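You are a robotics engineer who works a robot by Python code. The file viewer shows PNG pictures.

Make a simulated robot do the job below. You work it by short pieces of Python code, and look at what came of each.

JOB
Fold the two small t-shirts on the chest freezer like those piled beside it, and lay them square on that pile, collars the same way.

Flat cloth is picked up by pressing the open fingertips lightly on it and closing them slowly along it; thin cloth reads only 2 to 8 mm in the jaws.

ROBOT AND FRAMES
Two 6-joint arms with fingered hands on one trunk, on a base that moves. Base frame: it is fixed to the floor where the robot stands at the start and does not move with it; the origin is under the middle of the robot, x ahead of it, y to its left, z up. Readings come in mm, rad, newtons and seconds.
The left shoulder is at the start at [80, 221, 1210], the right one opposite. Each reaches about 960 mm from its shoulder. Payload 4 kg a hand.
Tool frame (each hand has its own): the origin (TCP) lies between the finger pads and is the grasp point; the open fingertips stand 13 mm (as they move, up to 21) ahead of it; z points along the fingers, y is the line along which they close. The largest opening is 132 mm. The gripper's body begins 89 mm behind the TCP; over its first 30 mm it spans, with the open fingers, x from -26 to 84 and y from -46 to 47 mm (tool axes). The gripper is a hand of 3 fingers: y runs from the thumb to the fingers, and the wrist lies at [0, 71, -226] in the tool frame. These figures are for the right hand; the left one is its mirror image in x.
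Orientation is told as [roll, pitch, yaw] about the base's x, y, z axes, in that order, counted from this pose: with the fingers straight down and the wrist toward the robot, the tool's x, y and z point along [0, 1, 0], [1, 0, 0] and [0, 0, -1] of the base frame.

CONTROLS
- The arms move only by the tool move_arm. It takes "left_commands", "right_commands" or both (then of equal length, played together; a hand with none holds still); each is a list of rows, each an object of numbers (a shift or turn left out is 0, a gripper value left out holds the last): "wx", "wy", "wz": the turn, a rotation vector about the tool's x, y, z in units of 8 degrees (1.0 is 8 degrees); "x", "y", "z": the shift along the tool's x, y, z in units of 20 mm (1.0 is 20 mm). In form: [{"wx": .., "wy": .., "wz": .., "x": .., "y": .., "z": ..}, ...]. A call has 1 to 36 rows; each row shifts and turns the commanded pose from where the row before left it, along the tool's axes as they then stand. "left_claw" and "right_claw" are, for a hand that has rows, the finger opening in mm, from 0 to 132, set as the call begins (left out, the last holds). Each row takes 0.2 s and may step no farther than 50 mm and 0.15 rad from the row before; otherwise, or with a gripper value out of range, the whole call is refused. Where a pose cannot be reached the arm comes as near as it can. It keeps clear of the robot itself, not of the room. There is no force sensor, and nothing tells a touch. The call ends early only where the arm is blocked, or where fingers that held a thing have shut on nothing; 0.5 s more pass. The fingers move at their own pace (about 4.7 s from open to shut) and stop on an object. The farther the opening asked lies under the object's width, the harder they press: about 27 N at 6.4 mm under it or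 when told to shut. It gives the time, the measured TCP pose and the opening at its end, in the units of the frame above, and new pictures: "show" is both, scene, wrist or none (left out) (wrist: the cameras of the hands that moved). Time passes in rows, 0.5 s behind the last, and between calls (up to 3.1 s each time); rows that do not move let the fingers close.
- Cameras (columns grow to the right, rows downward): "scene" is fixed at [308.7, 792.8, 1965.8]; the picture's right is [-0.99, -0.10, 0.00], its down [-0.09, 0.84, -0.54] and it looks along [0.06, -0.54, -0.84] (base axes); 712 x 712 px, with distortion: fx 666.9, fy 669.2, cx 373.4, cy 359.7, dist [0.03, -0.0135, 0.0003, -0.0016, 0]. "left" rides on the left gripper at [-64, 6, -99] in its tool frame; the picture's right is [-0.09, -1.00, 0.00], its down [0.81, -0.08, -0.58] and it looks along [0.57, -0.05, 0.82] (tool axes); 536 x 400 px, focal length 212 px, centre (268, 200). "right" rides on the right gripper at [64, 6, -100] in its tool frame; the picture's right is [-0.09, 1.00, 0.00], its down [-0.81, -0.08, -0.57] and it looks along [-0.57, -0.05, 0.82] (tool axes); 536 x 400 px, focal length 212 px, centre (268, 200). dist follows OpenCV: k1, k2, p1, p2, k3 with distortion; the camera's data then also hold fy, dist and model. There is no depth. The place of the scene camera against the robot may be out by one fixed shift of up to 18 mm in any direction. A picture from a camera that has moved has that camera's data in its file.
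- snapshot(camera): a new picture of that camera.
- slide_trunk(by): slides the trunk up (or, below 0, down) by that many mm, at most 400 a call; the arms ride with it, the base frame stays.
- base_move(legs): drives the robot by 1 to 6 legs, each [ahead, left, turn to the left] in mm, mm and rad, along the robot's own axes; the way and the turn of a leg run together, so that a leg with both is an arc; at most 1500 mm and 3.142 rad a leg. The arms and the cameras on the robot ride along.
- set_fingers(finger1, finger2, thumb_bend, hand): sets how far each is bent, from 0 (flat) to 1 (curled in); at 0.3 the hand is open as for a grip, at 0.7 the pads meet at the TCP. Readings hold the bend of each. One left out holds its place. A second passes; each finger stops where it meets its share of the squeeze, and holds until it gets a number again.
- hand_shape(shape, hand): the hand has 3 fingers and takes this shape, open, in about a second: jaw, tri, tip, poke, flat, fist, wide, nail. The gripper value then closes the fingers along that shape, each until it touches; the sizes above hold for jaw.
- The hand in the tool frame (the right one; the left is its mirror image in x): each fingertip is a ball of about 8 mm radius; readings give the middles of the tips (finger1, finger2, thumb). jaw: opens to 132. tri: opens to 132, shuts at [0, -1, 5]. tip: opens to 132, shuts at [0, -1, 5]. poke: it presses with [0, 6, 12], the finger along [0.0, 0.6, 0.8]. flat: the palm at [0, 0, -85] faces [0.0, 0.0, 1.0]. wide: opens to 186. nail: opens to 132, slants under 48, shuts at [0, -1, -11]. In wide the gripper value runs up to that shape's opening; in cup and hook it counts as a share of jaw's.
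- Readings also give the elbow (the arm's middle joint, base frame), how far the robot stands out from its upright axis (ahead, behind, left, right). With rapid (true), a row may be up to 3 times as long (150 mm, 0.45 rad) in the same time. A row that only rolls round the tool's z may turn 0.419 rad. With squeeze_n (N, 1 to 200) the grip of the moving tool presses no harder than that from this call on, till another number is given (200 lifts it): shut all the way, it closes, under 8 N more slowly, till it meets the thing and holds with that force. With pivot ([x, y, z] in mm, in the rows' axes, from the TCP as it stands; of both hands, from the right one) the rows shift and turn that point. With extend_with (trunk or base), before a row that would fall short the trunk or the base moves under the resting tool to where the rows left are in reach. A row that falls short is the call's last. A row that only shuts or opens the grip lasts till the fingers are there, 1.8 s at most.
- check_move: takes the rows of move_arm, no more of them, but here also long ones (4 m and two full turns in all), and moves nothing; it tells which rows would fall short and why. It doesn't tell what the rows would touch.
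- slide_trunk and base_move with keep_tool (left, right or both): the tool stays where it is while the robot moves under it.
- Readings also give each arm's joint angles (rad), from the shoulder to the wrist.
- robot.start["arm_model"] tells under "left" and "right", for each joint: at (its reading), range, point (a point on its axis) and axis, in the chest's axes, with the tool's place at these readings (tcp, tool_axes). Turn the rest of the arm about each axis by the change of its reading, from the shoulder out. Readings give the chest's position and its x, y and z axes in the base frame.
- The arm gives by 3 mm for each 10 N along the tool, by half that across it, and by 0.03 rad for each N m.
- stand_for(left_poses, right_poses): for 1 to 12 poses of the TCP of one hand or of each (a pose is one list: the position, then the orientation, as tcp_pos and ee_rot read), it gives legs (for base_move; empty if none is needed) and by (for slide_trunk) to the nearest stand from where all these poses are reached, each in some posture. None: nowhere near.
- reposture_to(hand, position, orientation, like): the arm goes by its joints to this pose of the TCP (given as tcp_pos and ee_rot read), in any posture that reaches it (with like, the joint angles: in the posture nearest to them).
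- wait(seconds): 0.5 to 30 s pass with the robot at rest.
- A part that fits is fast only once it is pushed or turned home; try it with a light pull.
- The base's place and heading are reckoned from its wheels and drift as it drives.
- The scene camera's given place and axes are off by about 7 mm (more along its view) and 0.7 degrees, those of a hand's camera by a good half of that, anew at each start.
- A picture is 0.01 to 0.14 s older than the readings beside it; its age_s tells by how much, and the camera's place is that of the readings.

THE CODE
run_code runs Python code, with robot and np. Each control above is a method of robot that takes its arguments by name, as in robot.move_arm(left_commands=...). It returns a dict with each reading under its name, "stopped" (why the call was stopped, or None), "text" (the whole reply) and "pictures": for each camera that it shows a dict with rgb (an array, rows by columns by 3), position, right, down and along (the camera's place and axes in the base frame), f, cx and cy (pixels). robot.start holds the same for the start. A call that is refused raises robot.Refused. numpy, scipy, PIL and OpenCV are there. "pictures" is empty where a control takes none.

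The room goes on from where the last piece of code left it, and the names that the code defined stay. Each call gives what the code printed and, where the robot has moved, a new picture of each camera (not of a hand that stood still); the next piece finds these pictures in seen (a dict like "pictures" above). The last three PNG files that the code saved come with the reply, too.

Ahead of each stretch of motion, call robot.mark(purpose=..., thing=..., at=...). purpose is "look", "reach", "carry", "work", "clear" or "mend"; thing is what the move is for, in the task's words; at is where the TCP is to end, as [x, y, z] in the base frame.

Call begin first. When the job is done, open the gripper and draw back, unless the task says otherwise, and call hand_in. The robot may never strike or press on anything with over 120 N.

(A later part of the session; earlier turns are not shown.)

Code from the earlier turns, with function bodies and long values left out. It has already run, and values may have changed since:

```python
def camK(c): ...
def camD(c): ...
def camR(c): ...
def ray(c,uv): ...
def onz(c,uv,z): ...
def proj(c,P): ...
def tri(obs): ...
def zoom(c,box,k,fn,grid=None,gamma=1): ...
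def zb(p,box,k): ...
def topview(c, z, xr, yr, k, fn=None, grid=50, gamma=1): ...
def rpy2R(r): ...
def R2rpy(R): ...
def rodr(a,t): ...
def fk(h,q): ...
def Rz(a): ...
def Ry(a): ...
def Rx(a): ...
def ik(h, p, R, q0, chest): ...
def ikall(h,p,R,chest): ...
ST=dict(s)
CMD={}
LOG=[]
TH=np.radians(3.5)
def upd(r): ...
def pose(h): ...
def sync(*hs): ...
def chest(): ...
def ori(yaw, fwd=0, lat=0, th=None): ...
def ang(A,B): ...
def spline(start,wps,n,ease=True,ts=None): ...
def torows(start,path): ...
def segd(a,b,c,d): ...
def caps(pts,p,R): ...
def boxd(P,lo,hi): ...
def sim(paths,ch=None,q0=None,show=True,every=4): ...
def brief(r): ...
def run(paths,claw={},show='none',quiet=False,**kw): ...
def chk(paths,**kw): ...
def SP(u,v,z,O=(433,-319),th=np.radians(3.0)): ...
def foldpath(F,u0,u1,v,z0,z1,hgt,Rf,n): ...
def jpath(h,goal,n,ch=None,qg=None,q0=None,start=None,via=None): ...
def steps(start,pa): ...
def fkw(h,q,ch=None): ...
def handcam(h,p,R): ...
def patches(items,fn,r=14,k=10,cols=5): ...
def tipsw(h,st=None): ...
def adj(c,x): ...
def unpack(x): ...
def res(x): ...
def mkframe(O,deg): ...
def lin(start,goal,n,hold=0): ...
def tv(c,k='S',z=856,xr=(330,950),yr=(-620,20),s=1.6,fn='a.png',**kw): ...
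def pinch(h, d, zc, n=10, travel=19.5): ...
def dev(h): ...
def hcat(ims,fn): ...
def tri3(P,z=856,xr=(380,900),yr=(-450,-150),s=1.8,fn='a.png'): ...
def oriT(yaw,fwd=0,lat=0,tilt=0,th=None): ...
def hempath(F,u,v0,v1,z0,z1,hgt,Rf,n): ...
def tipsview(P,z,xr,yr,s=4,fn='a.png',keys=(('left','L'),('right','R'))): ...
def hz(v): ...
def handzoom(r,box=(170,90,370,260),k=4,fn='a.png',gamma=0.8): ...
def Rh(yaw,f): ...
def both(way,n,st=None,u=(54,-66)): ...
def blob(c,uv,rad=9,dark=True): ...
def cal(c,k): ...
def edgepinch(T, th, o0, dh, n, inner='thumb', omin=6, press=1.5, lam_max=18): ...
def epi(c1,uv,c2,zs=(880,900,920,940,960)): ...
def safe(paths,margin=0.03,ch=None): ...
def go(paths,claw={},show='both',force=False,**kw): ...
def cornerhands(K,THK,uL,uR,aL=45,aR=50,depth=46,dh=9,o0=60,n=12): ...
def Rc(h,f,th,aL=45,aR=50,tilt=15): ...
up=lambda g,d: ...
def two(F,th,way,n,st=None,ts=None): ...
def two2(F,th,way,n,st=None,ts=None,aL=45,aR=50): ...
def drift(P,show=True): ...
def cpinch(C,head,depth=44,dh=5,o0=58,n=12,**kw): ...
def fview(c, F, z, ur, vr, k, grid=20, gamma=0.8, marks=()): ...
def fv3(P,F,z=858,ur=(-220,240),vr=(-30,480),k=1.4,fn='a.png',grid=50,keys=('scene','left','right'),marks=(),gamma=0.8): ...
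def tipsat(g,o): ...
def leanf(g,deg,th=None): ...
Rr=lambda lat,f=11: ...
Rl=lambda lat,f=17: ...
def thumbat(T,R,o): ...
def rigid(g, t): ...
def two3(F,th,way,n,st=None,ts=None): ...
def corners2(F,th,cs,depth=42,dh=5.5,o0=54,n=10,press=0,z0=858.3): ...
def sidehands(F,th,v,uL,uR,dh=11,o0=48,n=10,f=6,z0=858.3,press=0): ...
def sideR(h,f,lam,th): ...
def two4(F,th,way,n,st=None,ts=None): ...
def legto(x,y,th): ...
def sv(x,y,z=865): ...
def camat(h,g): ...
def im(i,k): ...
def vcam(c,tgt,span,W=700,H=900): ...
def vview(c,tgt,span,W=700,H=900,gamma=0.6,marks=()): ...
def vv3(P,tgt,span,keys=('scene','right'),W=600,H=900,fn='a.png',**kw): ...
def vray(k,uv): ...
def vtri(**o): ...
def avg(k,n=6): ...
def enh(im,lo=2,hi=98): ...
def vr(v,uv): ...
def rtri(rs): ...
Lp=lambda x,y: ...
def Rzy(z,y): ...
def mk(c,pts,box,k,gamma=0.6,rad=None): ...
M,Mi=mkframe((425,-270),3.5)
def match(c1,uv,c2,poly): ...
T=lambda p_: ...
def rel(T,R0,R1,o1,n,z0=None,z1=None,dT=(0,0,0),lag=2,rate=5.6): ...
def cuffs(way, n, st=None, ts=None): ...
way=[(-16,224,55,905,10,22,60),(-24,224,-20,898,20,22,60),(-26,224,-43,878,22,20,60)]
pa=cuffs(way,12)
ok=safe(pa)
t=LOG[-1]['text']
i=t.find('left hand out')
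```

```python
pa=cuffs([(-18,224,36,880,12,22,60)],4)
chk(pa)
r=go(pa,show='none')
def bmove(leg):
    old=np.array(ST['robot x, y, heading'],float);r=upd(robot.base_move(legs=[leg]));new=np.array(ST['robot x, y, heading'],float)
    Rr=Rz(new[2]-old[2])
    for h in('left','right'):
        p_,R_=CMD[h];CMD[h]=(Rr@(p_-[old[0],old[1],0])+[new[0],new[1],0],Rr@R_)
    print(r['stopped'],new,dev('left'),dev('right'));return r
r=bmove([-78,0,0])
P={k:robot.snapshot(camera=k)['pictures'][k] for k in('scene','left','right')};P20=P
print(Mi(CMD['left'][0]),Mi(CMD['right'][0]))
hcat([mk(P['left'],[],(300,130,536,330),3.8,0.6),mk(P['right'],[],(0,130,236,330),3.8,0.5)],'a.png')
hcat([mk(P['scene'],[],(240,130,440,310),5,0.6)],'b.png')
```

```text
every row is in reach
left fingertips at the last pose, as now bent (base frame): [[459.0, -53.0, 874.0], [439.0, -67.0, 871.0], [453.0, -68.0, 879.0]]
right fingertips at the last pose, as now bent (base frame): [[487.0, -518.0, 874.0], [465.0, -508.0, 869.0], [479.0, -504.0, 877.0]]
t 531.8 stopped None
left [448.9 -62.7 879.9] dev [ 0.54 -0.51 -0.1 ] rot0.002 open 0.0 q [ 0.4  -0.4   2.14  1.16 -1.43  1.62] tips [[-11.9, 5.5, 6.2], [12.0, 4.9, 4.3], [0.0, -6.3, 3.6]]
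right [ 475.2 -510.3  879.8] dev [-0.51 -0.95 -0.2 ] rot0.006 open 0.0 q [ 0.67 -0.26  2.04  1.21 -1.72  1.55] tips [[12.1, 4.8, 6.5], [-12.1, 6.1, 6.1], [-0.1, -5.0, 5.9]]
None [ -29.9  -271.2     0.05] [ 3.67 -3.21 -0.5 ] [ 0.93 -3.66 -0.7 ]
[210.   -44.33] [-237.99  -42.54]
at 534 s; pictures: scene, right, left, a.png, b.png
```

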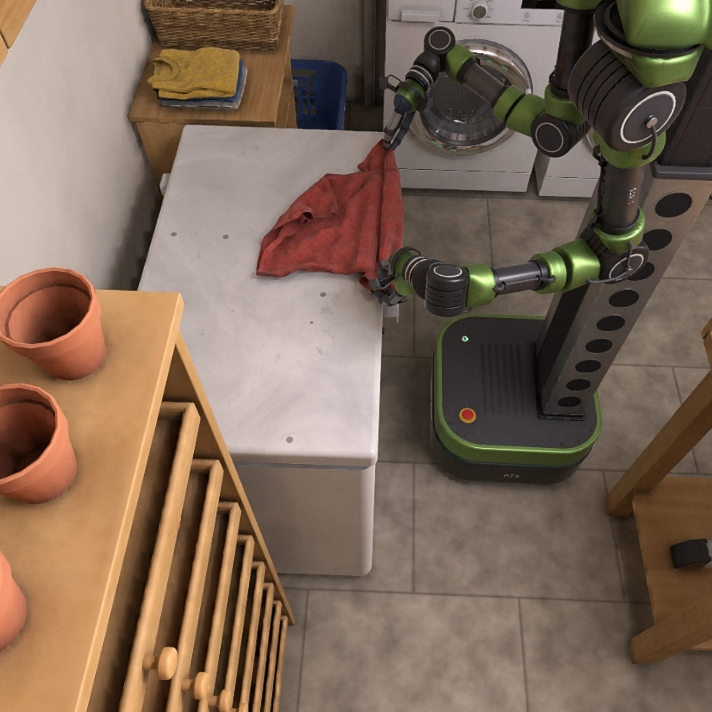

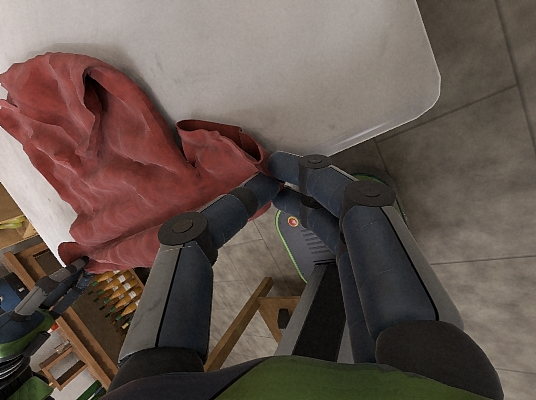

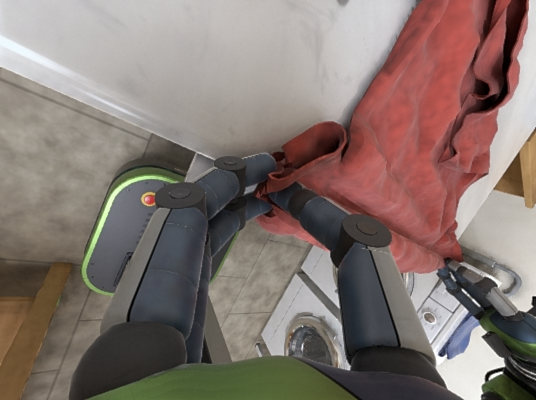

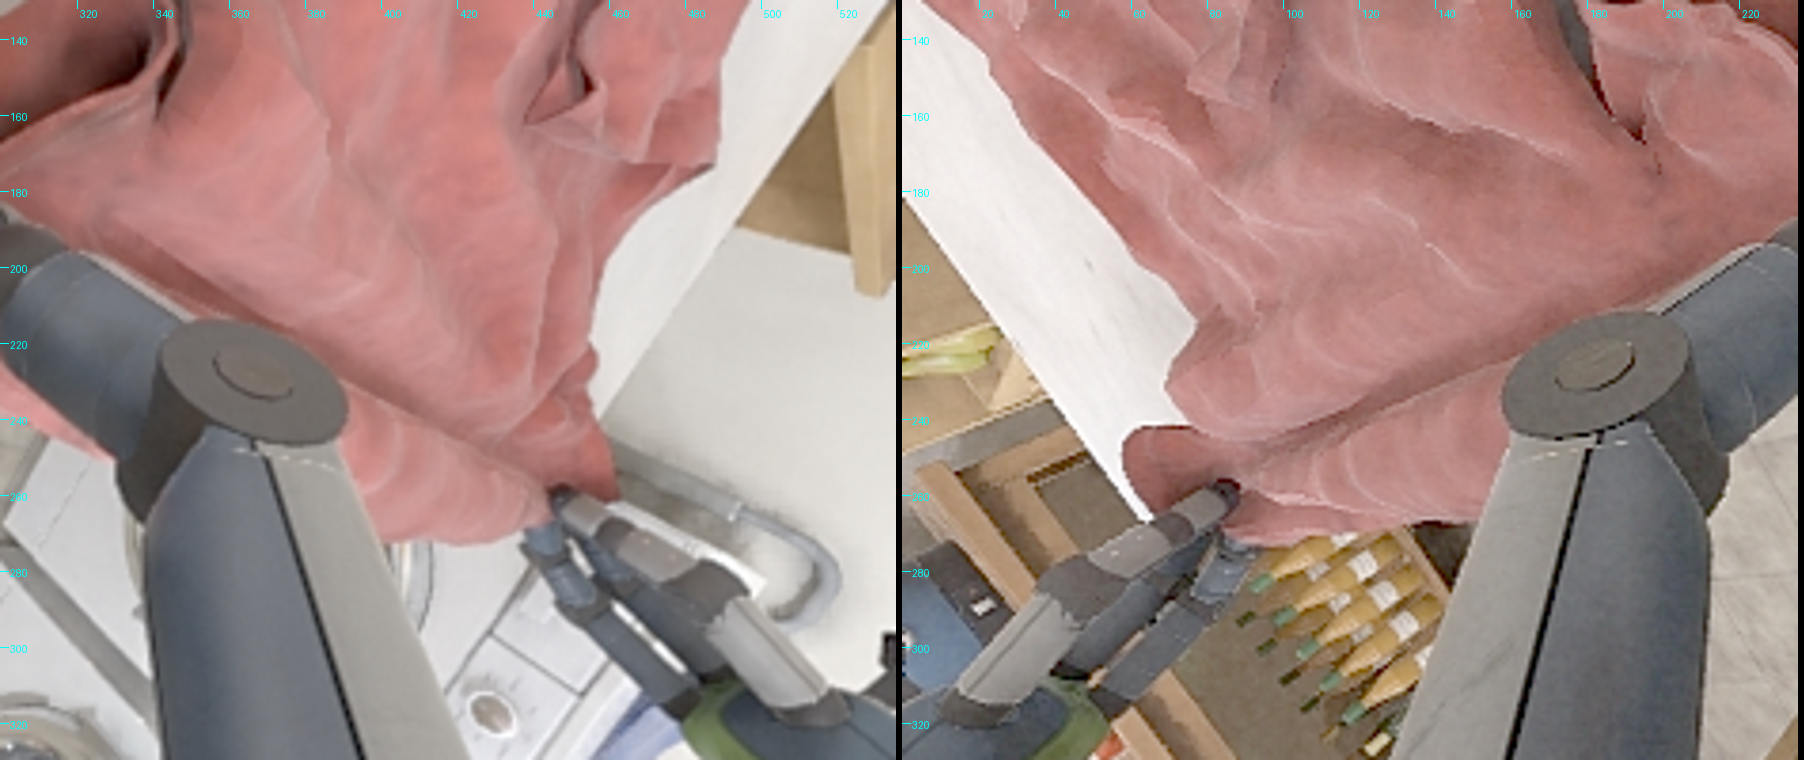

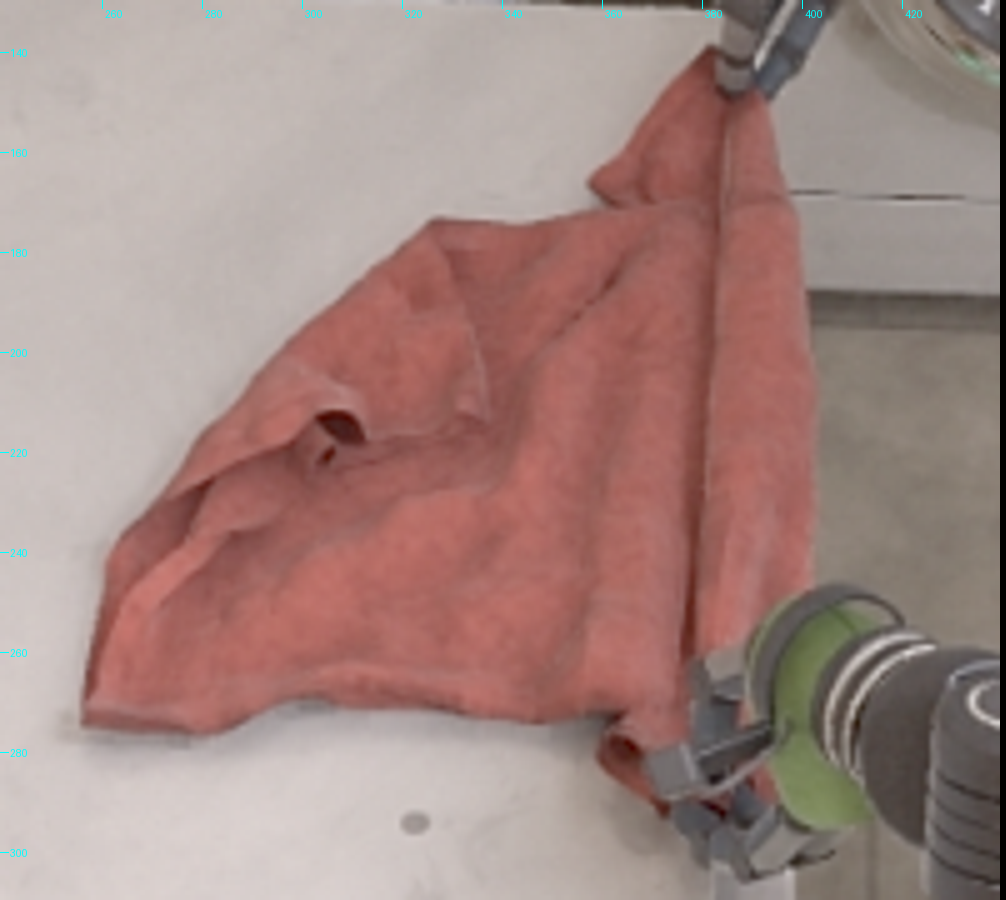

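```python
sync()
pa=cuffs([(-15,218,-50,872,12,22,60)],3)
print(tipsat(pa['left'][-1],0).round(),tipsat(pa['right'][-1],0).round());chk(pa)
r=go(pa,show='none')
robot.mark(purpose='work',thing='red t-shirt, unroll its collar over the edge of the lid',at=M(203,30,872).round().tolist())
r=bmove([79,0,0])
P={k:robot.snapshot(camera=k)['pictures'][k] for k in('scene','left','right')};P21=P
print(Mi(CMD['left'][0]),Mi(CMD['right'][0]))
hcat([mk(P['left'],[],(300,130,536,330),3.8,0.6),mk(P['right'],[],(0,130,236,330),3.8,0.5)],'a.png')
hcat([mk(P['scene'],[],(220,130,420,310),5,0.6)],'b.png')
```

```text
[[352. -72. 862.]
 [371. -59. 866.]
 [368. -78. 872.]] [[ 399. -516.  866.]
 [ 378. -505.  862.]
 [ 394. -497.  872.]]
left hand would fall short: row 2, 3 (row 2: the arm would meet the robot's body; short by 4.0 mm and 0.0 rad; the last pose is in reach with the trunk moved by -100.0 mm; with extend_with the robot looks for a place from which the rows are in reach)
left fingertips at the last pose, as now bent (base frame): [[372.0, -61.0, 866.0], [352.0, -75.0, 864.0], [366.0, -76.0, 871.0]]
right fingertips at the last pose, as now bent (base frame): [[400.0, -512.0, 867.0], [379.0, -503.0, 862.0], [392.0, -499.0, 870.0]]
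t 534.7 stopped None
left [368.  -67.9 877.4] dev [5.3  2.53 5.4 ] rot0.004 open 0.0 q [ 0.4  -0.41  2.14  1.16 -1.43  1.61] tips [[-11.9, 5.5, 6.2], [12.0, 4.9, 4.3], [0.0, -6.3, 3.6]]
right [ 390.8 -507.9  874.7] dev [ 1.48 -2.28  2.7 ] rot0.006 open 0.0 q [ 0.66 -0.28  2.04  1.21 -1.7   1.53] tips [[12.1, 4.8, 6.5], [-12.1, 6.1, 6.1], [-0.1, -5.0, 5.9]]
None [  50.8  -262.6     0.05] [ 0.7  -2.47  5.8 ] [-2.52 -7.78  2.9 ]
[206.66  31.07] [-229.34   31.07]
at 537 s; pictures: scene, right, left, a.png, b.png
```

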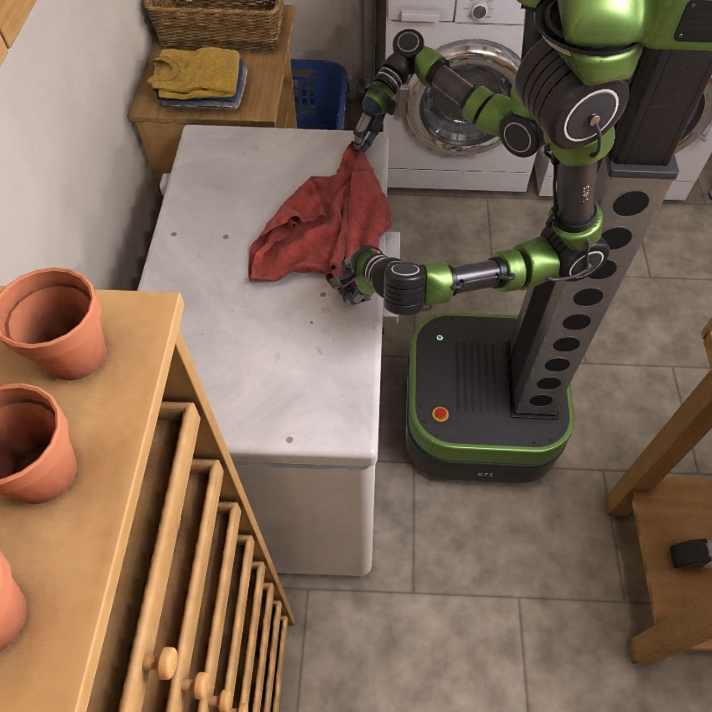

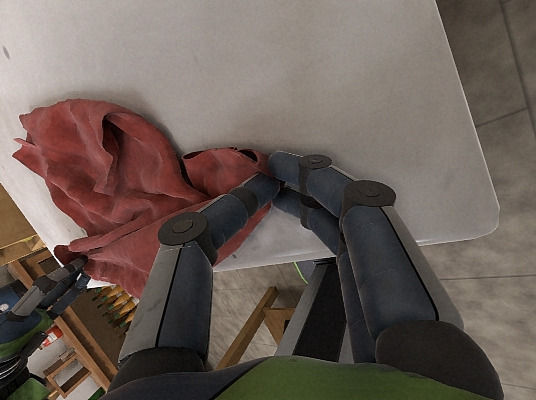

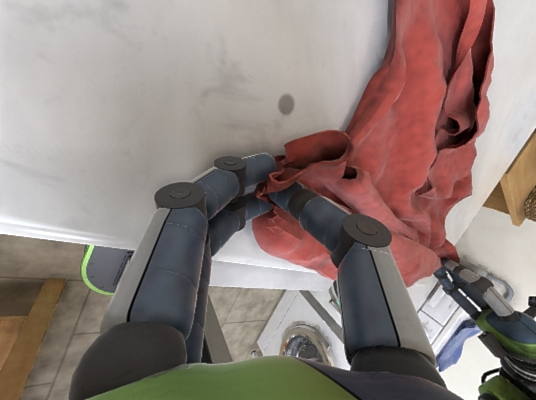

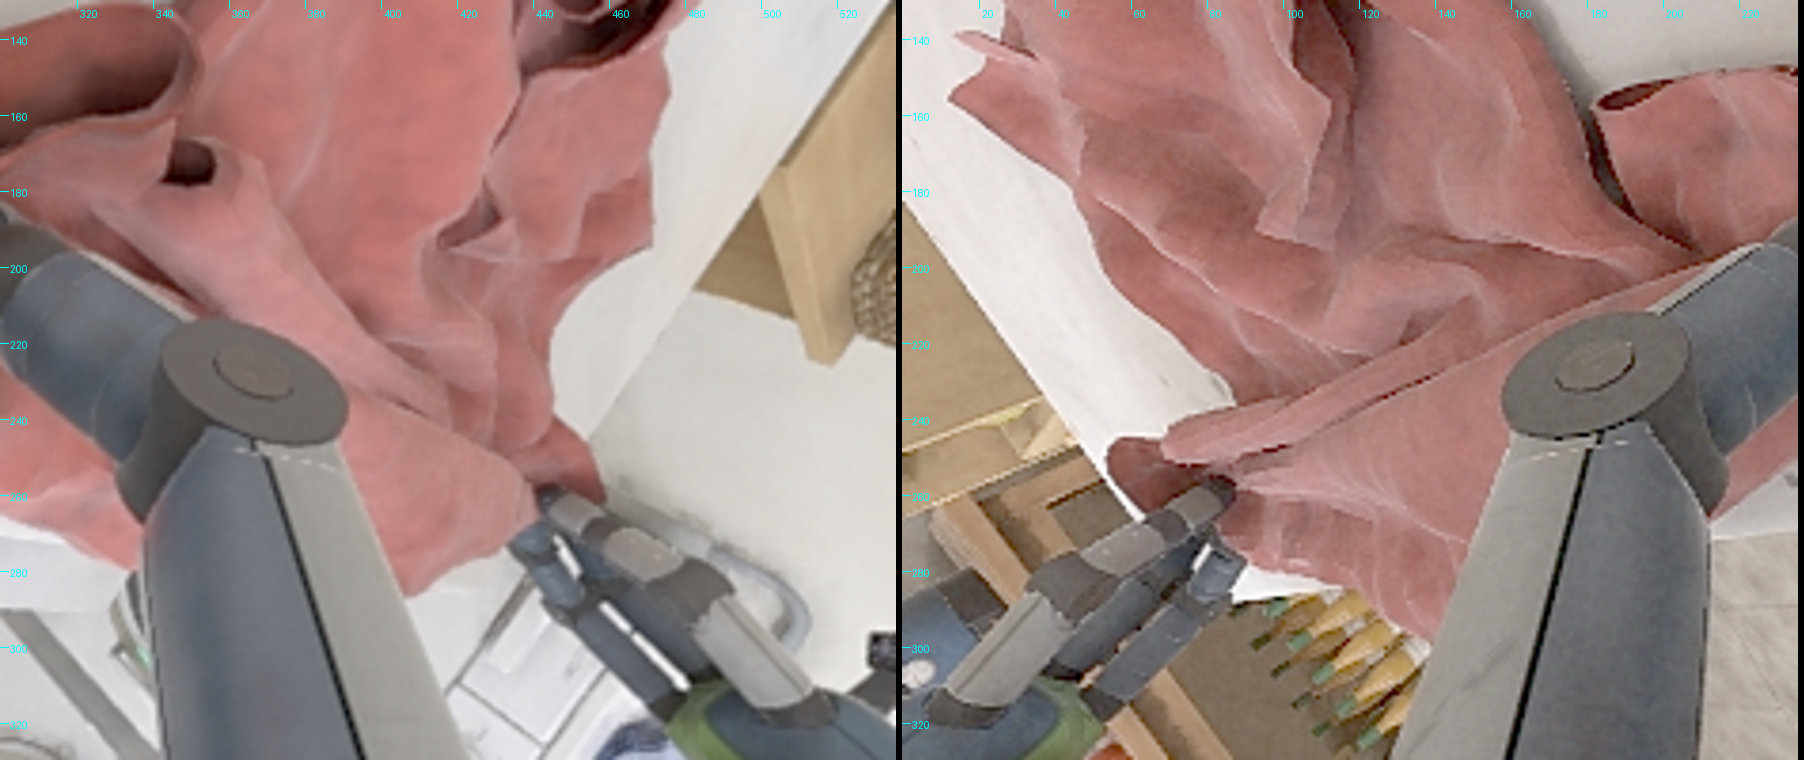

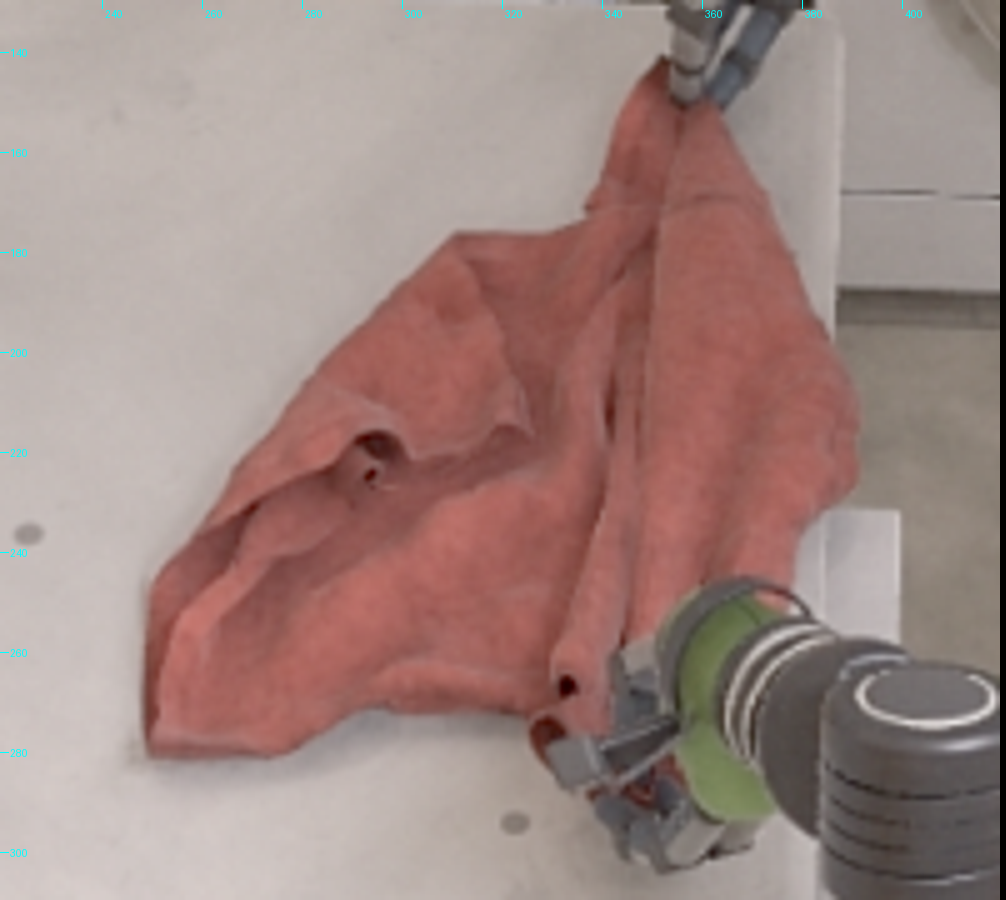

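```python
sync();print(Mi(CMD['left'][0]),Mi(CMD['right'][0]))
pa=cuffs([(-12,224,78,874,6,22,60)],5)
chk(pa)
r=go(pa);P=r['pictures'];P22=P
hcat([mk(P['scene'],[],(220,130,420,310),5,0.6)],'b.png')
fv3(P,M,z=858,ur=(-280,260),vr=(-80,340),k=1.2,gamma=0.6,fn='a.png')
```

```text
[204.15  31.62] [-236.96   28.09]
every row is in reach
left fingertips at the last pose, as now bent (base frame): [[500.0, -44.0, 866.0], [480.0, -58.0, 866.0], [495.0, -59.0, 872.0]]
right fingertips at the last pose, as now bent (base frame): [[529.0, -508.0, 867.0], [507.0, -498.0, 864.0], [522.0, -494.0, 871.0]]
t 538.0 stopped None
left [490.9 -54.3 873.4] dev [ 0.99 -0.67 -0.6 ] rot0.003 open 0.0 q [ 0.34 -0.23  2.03  1.09 -1.46  1.77] tips [[-11.9, 5.5, 6.2], [12.0, 4.9, 4.3], [0.0, -6.3, 3.6]]
right [ 518.1 -500.6  873.7] dev [ 0.84  0.2  -0.3 ] rot0.004 open 0.0 q [ 0.53 -0.13  1.94  1.14 -1.65  1.69] tips [[12.1, 4.8, 6.5], [-12.1, 6.1, 6.1], [-0.1, -5.0, 5.9]]
at 538 s; pictures: scene, right, left, b.png, a.png
```

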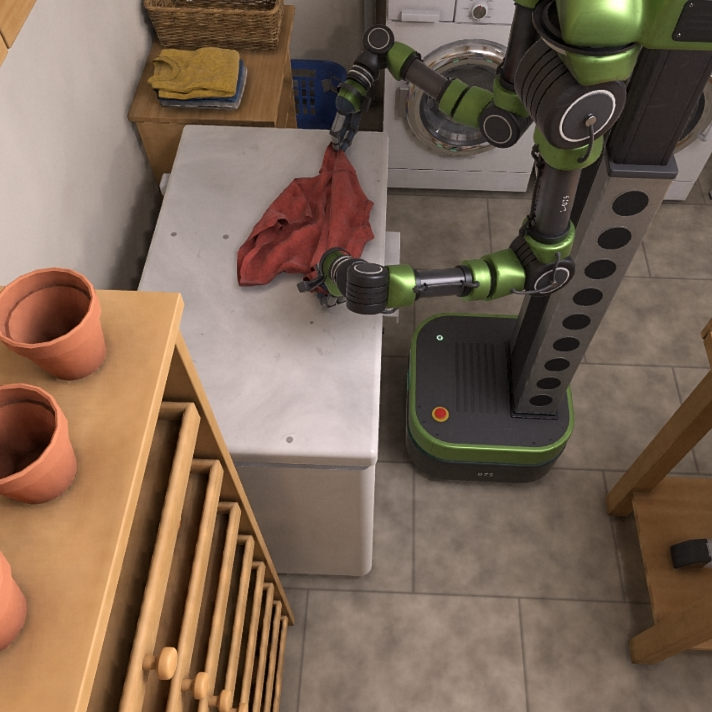

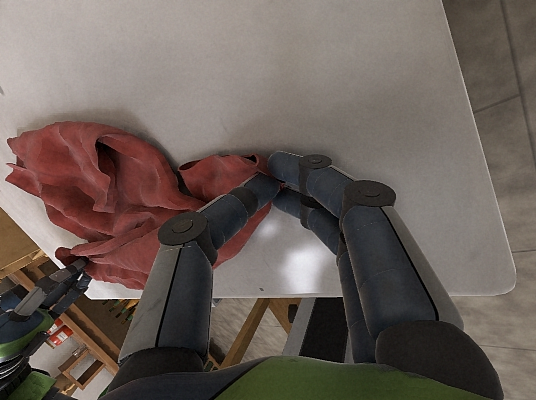

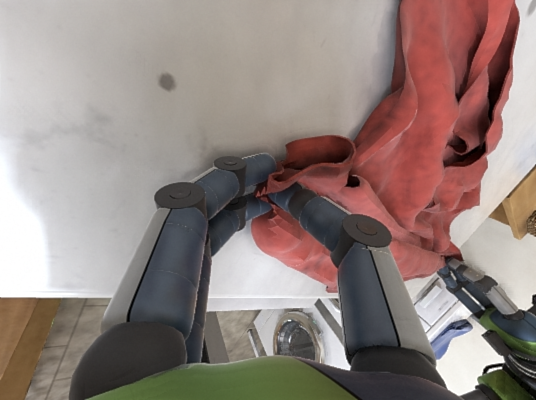

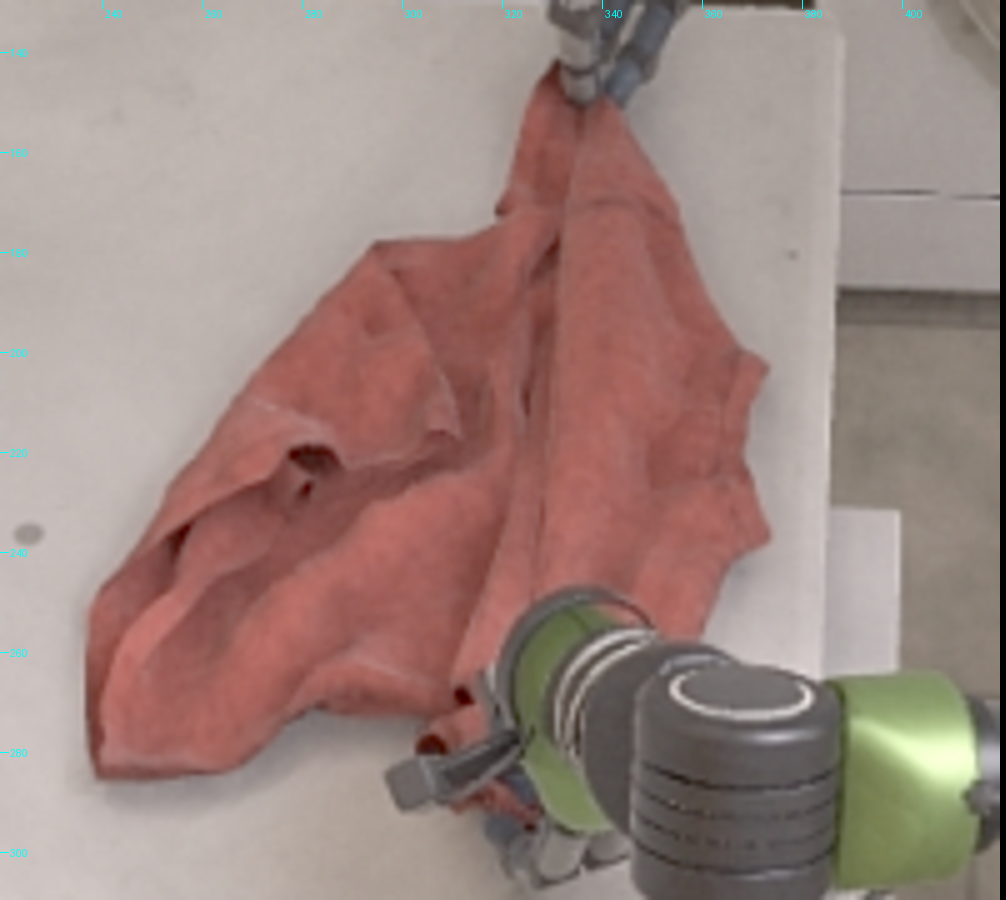

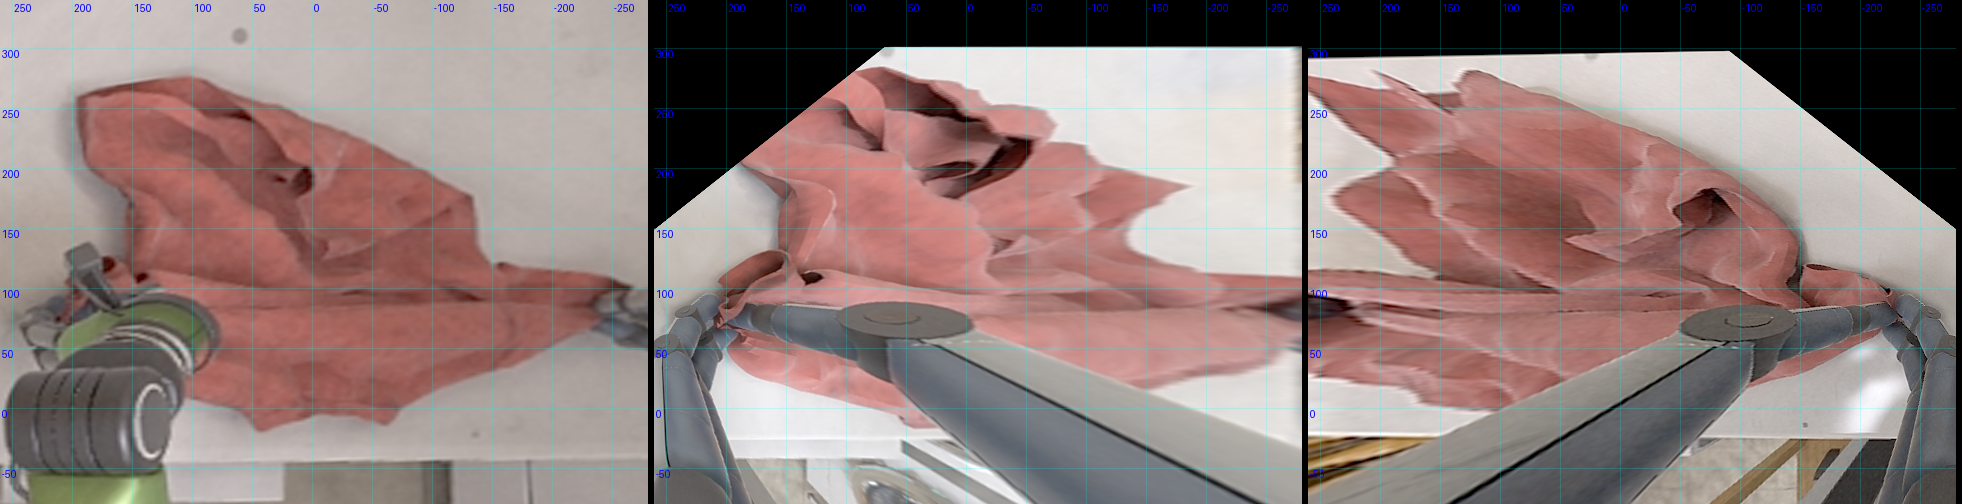

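```python
g0=CMD['right'];T0=tipsat(g0,2)[2].copy()
R1=ori(180,8,0,TH+np.radians(60))
pr=rel(T0,g0[1],R1,28,7,z1=865,dT=(0,-3,0))
print([tipsat(g,o)[:,2].round().tolist() for g,o in zip(pr,[2,2,7,13,19,24,28])])
grE=(M(-25,135,945),ori(-72,24,-8))
pr2=spline(pr[-1],[(pr[-1][0]+[0,-4,45],R1),(M(-150,105,950),ori(-100,18,0)),grE],12)
pa={'right':pr+pr2};sim(pa,every=4);ok=safe(pa);chk(pa)
```

```text
[[865.0, 863.0, 872.0], [864.0, 862.0, 870.0], [860.0, 859.0, 868.0], [858.0, 857.0, 866.0], [856.0, 856.0, 865.0], [857.0, 856.0, 865.0], [858.0, 858.0, 865.0]]
 0 | r [ 517 -501  872] q[ 0.52 -0.12  1.94  1.1  -1.65  1.72] e0 dq0.04 freezer76  self287 
 4 | r [ 514 -510  865] q[ 0.45 -0.09  1.95  0.92 -1.68  1.82] e0 dq0.04 freezer74  self294 
 8 | r [ 512 -519  908] q[ 0.42 -0.03  2.05  0.86 -1.81  1.97] e0 dq0.05 freezer119  self306 
12 | r [ 538 -419  950] q[ 0.09 -0.06  2.21  0.73 -1.71  1.83] e0 dq0.12 freezer157  self295 
16 | r [ 557 -317  948] q[-0.27  0.06  2.09  0.51 -1.77  1.69] e0 dq0.07 freezer151  self208 
18 | r [ 561 -287  945] q[-0.36  0.1   2.04  0.45 -1.79  1.63] e0 dq0.04 freezer147  self176 
every row is in reach
right fingertips at the last pose, as now bent (base frame): [[577.0, -286.0, 944.0], [557.0, -297.0, 936.0], [563.0, -282.0, 938.0]]
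at 538 s; pictures: scene
```

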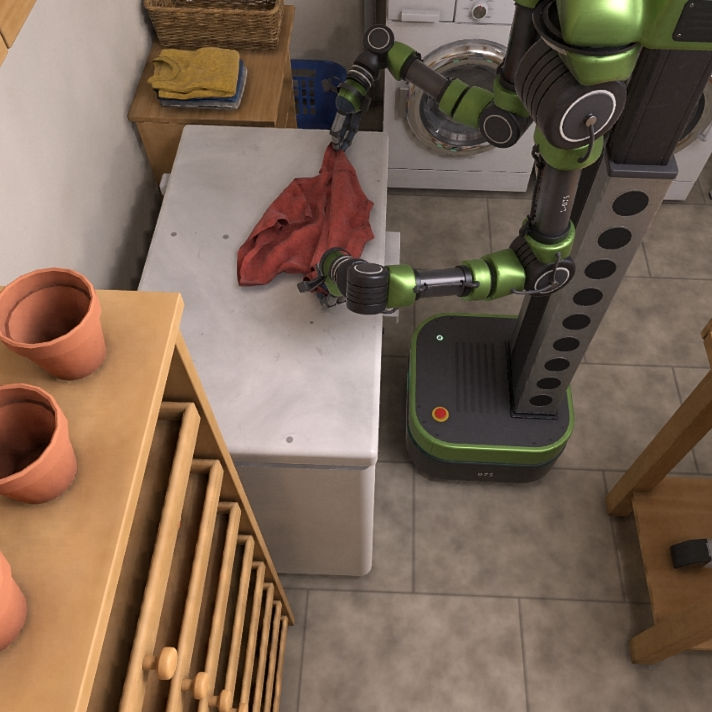

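```python
R1=ori(180,5,0,TH+np.radians(60))
pr=rel(T0,g0[1],R1,28,7,z1=866.5,dT=(0,-3,0))
print([tipsat(g,o)[:,2].round().tolist() for g,o in zip(pr,[2,2,7,13,19,24,28])])
pr2=spline(pr[-1],[(pr[-1][0]+[0,-4,45],R1),(M(-150,105,950),ori(-100,18,0)),grE],12)
pa={'right':pr+pr2}
robot.mark(purpose='reach',thing='red t-shirt, right hem corner',at=grE[0].round().tolist())
r=go(pa,{'right':36});P=r['pictures'];P['left']=robot.snapshot(camera='left')['pictures']['left'];P23=P
hcat([mk(P['right'],[],(130,0,430,260),3.4,0.55),mk(P['left'],[],(340,100,536,300),4.4,0.6)],'a.png')
fv3(P,M,z=865,ur=(-200,220),vr=(0,320),k=1.5,gamma=0.6,fn='b.png')
```

```text
[[866.0, 864.0, 873.0], [865.0, 863.0, 871.0], [862.0, 861.0, 869.0], [860.0, 859.0, 867.0], [859.0, 859.0, 867.0], [860.0, 860.0, 866.0], [862.0, 862.0, 866.0]]
t 542.5 stopped None
left [490.8 -53.5 873.4] dev [ 0.89  0.13 -0.6 ] rot0.003 open 0.0 q [ 0.34 -0.23  2.03  1.09 -1.46  1.77] tips [[-11.9, 5.5, 6.2], [12.0, 4.9, 4.3], [0.0, -6.3, 3.6]]
right [ 562.3 -286.3  944.1] dev [ 1.03  0.41 -0.9 ] rot0.002 open 35.5 q [-0.36  0.1   2.04  0.45 -1.79  1.63] tips [[12.4, 25.9, 5.9], [-12.2, 26.7, 4.8], [0.2, -26.4, 4.2]]
at 543 s; pictures: scene, right, a.png, b.png
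```

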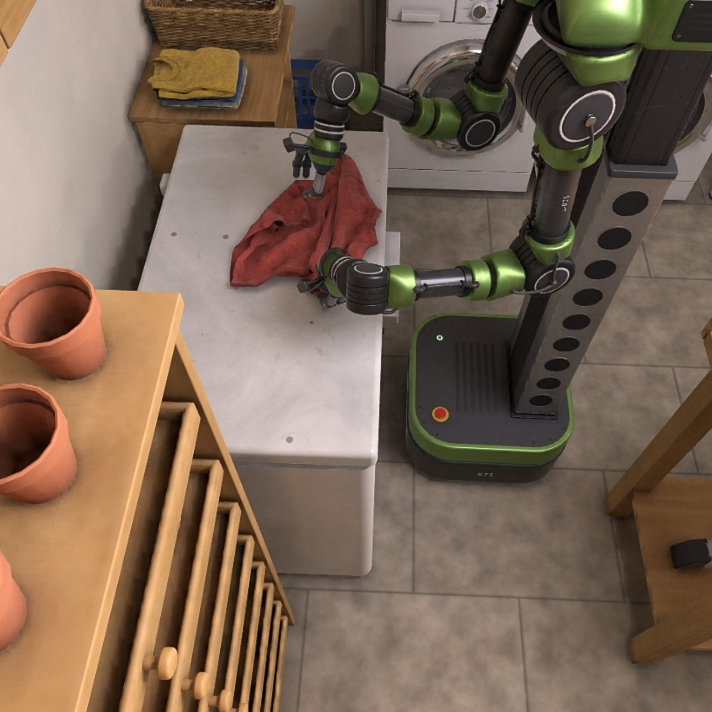

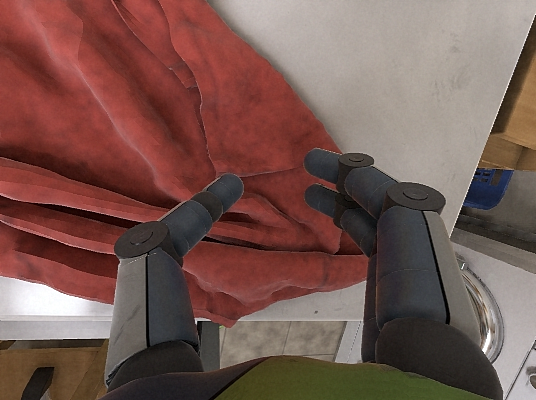

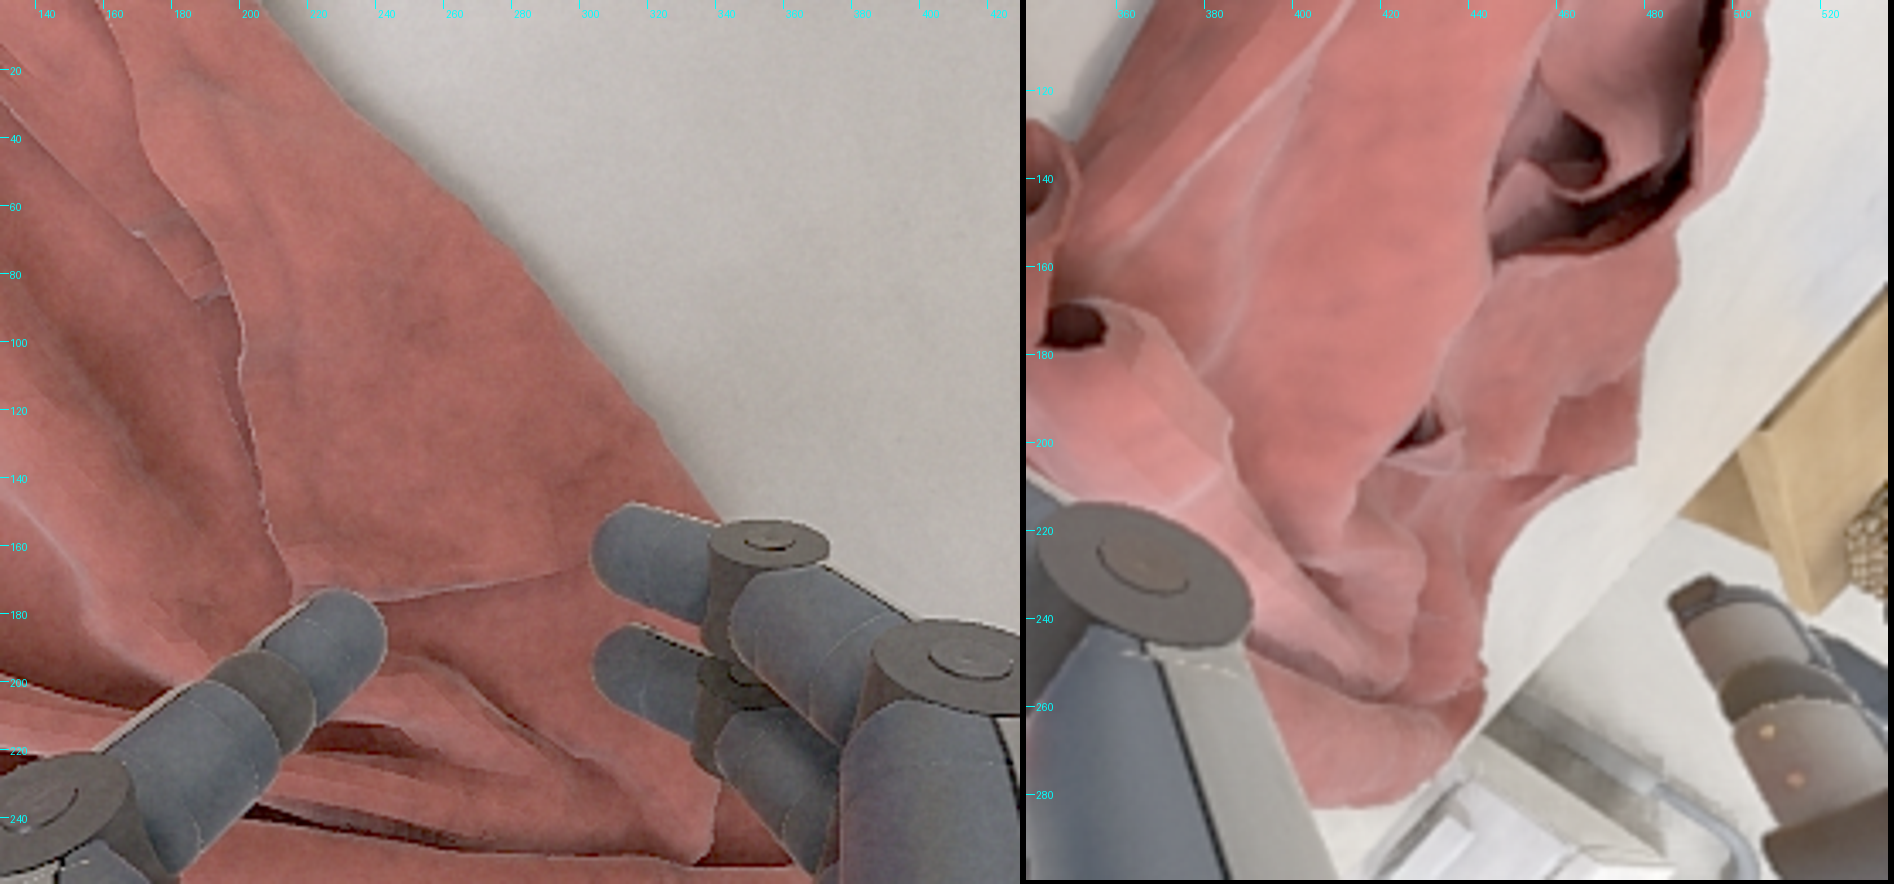

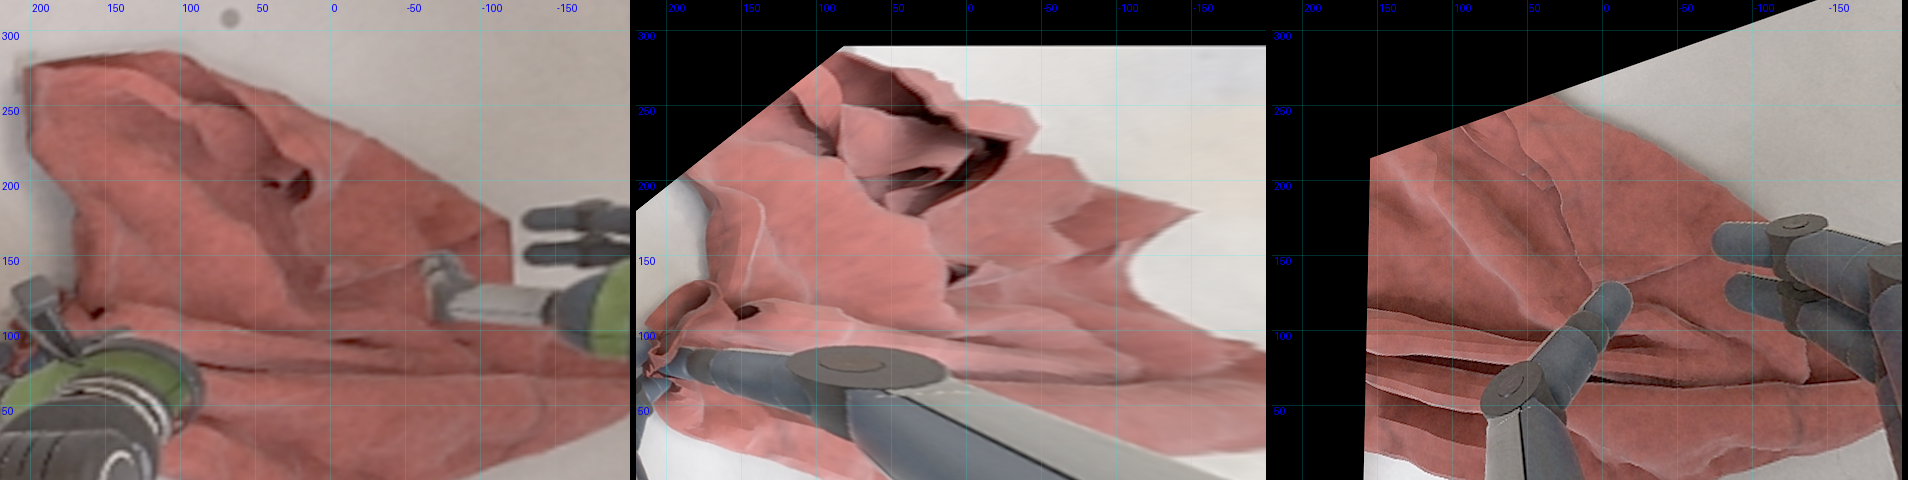

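```python
PA={k:avg(k,4) for k in('scene','left','right')}
cL=cal(PA['left'],'L');cS=cal(PA['scene'],'S');cR=cal(PA['right'],'R')
def sh(nm,p_,e): print(nm,Mi(p_).round(),round(p_[2],1),np.round(e,1))
sh('corner',*tri([(cR,(216,176)),(cL,(421,202))]))
sh('foldend',*tri([(cL,(478,205)),(cS,proj(cS,M(-118,172,865))[0])]))
seamR=[(216,176),(243,176),(270,171.5),(303,165.5)]
for uv in[(430,205.5),(438,207),(446,207.5),(453,206.5),(457,197),(460,190)]:
    p_,e,w=match(cL,uv,cR,seamR);sh(f'seam{uv}{w.round()}',p_,e)
hemR=[(216,176),(208,150),(201,112),(200,95),(192,72),(172,45),(166,10)]
for uv in[(431,192),(437,180),(445,166),(447,158),(460,156),(475,156),(490,143)]:
    p_,e,w=match(cL,uv,cR,hemR);sh(f'hem{uv}{w.round()}',p_,e)
hcat([enh(mk(PA['left'],[],(400,140,490,240),9,0.7)),enh(mk(PA['scene'],[],(265,180,335,245),13,0.7))],'a.png')
```

```text
corner [  6. 129.] 861.7 [1.4 1.4]
foldend [-105.  170.] 876.7 [0.3 0.3]
seam(430, 205.5)[252. 175.] [-27. 134.] 859.4 0.0
seam(438, 207)[260. 173.] [-33. 137.] 865.1 0.0
seam(446, 207.5)[275. 171.] [-46. 143.] 868.0 0.0
seam(453, 206.5)[296. 167.] [-66. 150.] 867.2 0.1
seam(457, 197)[303. 166.] [-74. 158.] 862.1 5.8
seam(460, 190)[303. 166.] [-73. 163.] 860.6 10.6
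hem(431, 192)[210. 157.] [ 13. 143.] 866.0 0.1
hem(437, 180)[206. 140.] [ 19. 156.] 865.1 0.0
hem(445, 166)[202. 120.] [ 24. 172.] 864.7 0.3
hem(447, 158)[201. 111.] [ 26. 179.] 862.4 0.0
hem(460, 156)[200. 102.] [ 27. 184.] 871.1 0.0
hem(475, 156)[200.  94.] [ 27. 188.] 881.7 0.1
hem(490, 143)[192.  72.] [ 33. 200.] 886.5 0.1
at 543 s; pictures: a.png
```

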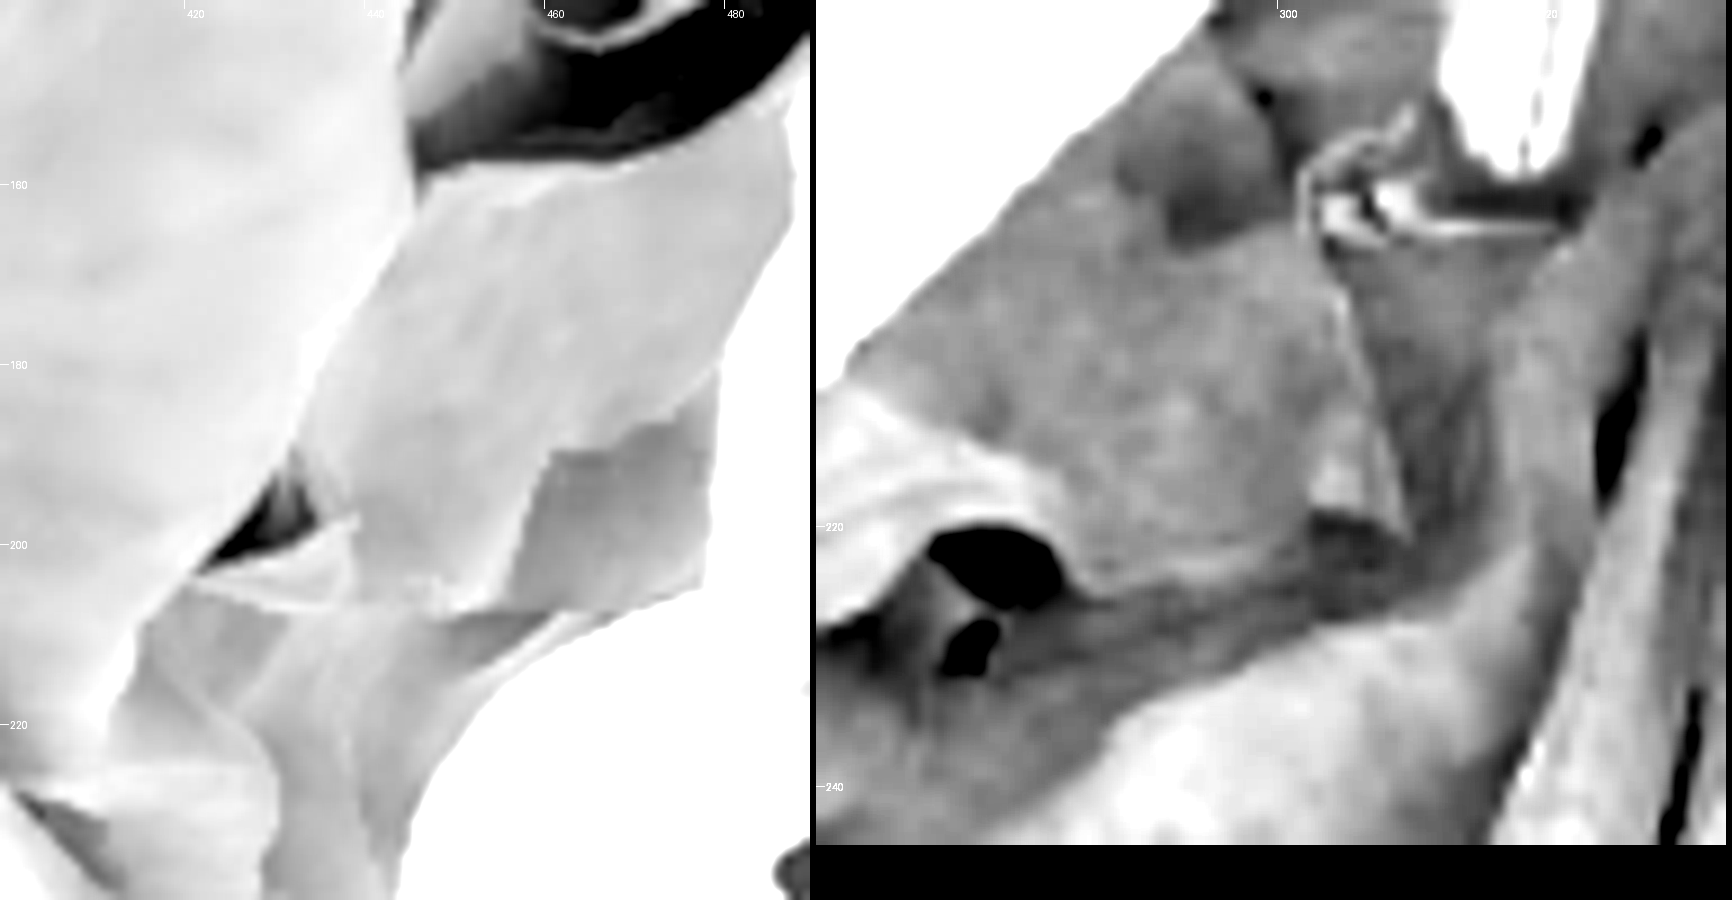

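```python
def fpinch(Fm,yaw,fwd,zt,o0,n,omin=7,lam_max=20):
    # fingers' midpoint stays at Fm; the thumb sweeps in at height zt
    def at(o,dz=0):
        best=None
        for lam in np.arange(-25,lam_max,0.25):
            R=leanf((np.zeros(3),ori(0,lam,0,TH+np.radians(yaw))),fwd,TH)[1]
            p_=np.array(Fm,float)-R@np.array([0,o/2+8,5.2]);e=abs((p_+R@np.array([0,-o/2-8.5,4.2]))[2]-zt)
            if best is None or e<best[0]: best=(e,(p_+[0,0,dz],R))
        return best[1]
    return at,[at(max(omin,o0-28*(0.2*(i+1)+0.33))) for i in range(n)]
at,pin=fpinch(M(-18,159,870.5),-62,18,865.5,36,8,lam_max=10)
g=at(36);print([np.r_[Mi(t),t[2]].round().tolist() for t in tipsat(g,36)],[np.r_[Mi(t),t[2]].round().tolist() for t in tipsat(pin[-1],7)])
pr=spline(CMD['right'],[at(36,28),g],7)
sim({'right':pr+pin},every=4);print(safe({'right':pr+pin}))
hcat([mk(cR,tipsat(g,36),(130,60,330,260),4,0.55,rad=8),mk(cS,tipsat(g,36),(265,180,335,245),12,0.6,rad=8)],'a.png')
```

```text
[[-12.0, 169.0, 874.0], [-24.0, 149.0, 867.0], [28.0, 135.0, 866.0]] [[-12.0, 169.0, 874.0], [-24.0, 149.0, 867.0], [3.0, 149.0, 866.0]]
 0 | r [ 563 -280  941] q[-0.36  0.12  2.01  0.47 -1.79  1.62] e0 dq0.03 freezer144  self173 
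 4 | r [ 570 -256  897] q[-0.31  0.17  1.81  0.64 -1.79  1.49] e0 dq0.05 freezer104  self158 
 8 | r [ 575 -265  872] q[-0.33  0.15  1.77  0.55 -1.72  1.45] e0 dq0.03 freezer78  self154 
12 | r [ 578 -268  872] q[-0.36  0.14  1.78  0.48 -1.71  1.47] e0 dq0.00 freezer77  self150 
14 | r [ 578 -268  872] q[-0.36  0.14  1.78  0.48 -1.71  1.47] e0 dq0.00 freezer77  self150 
True
at 543 s; pictures: a.png
```

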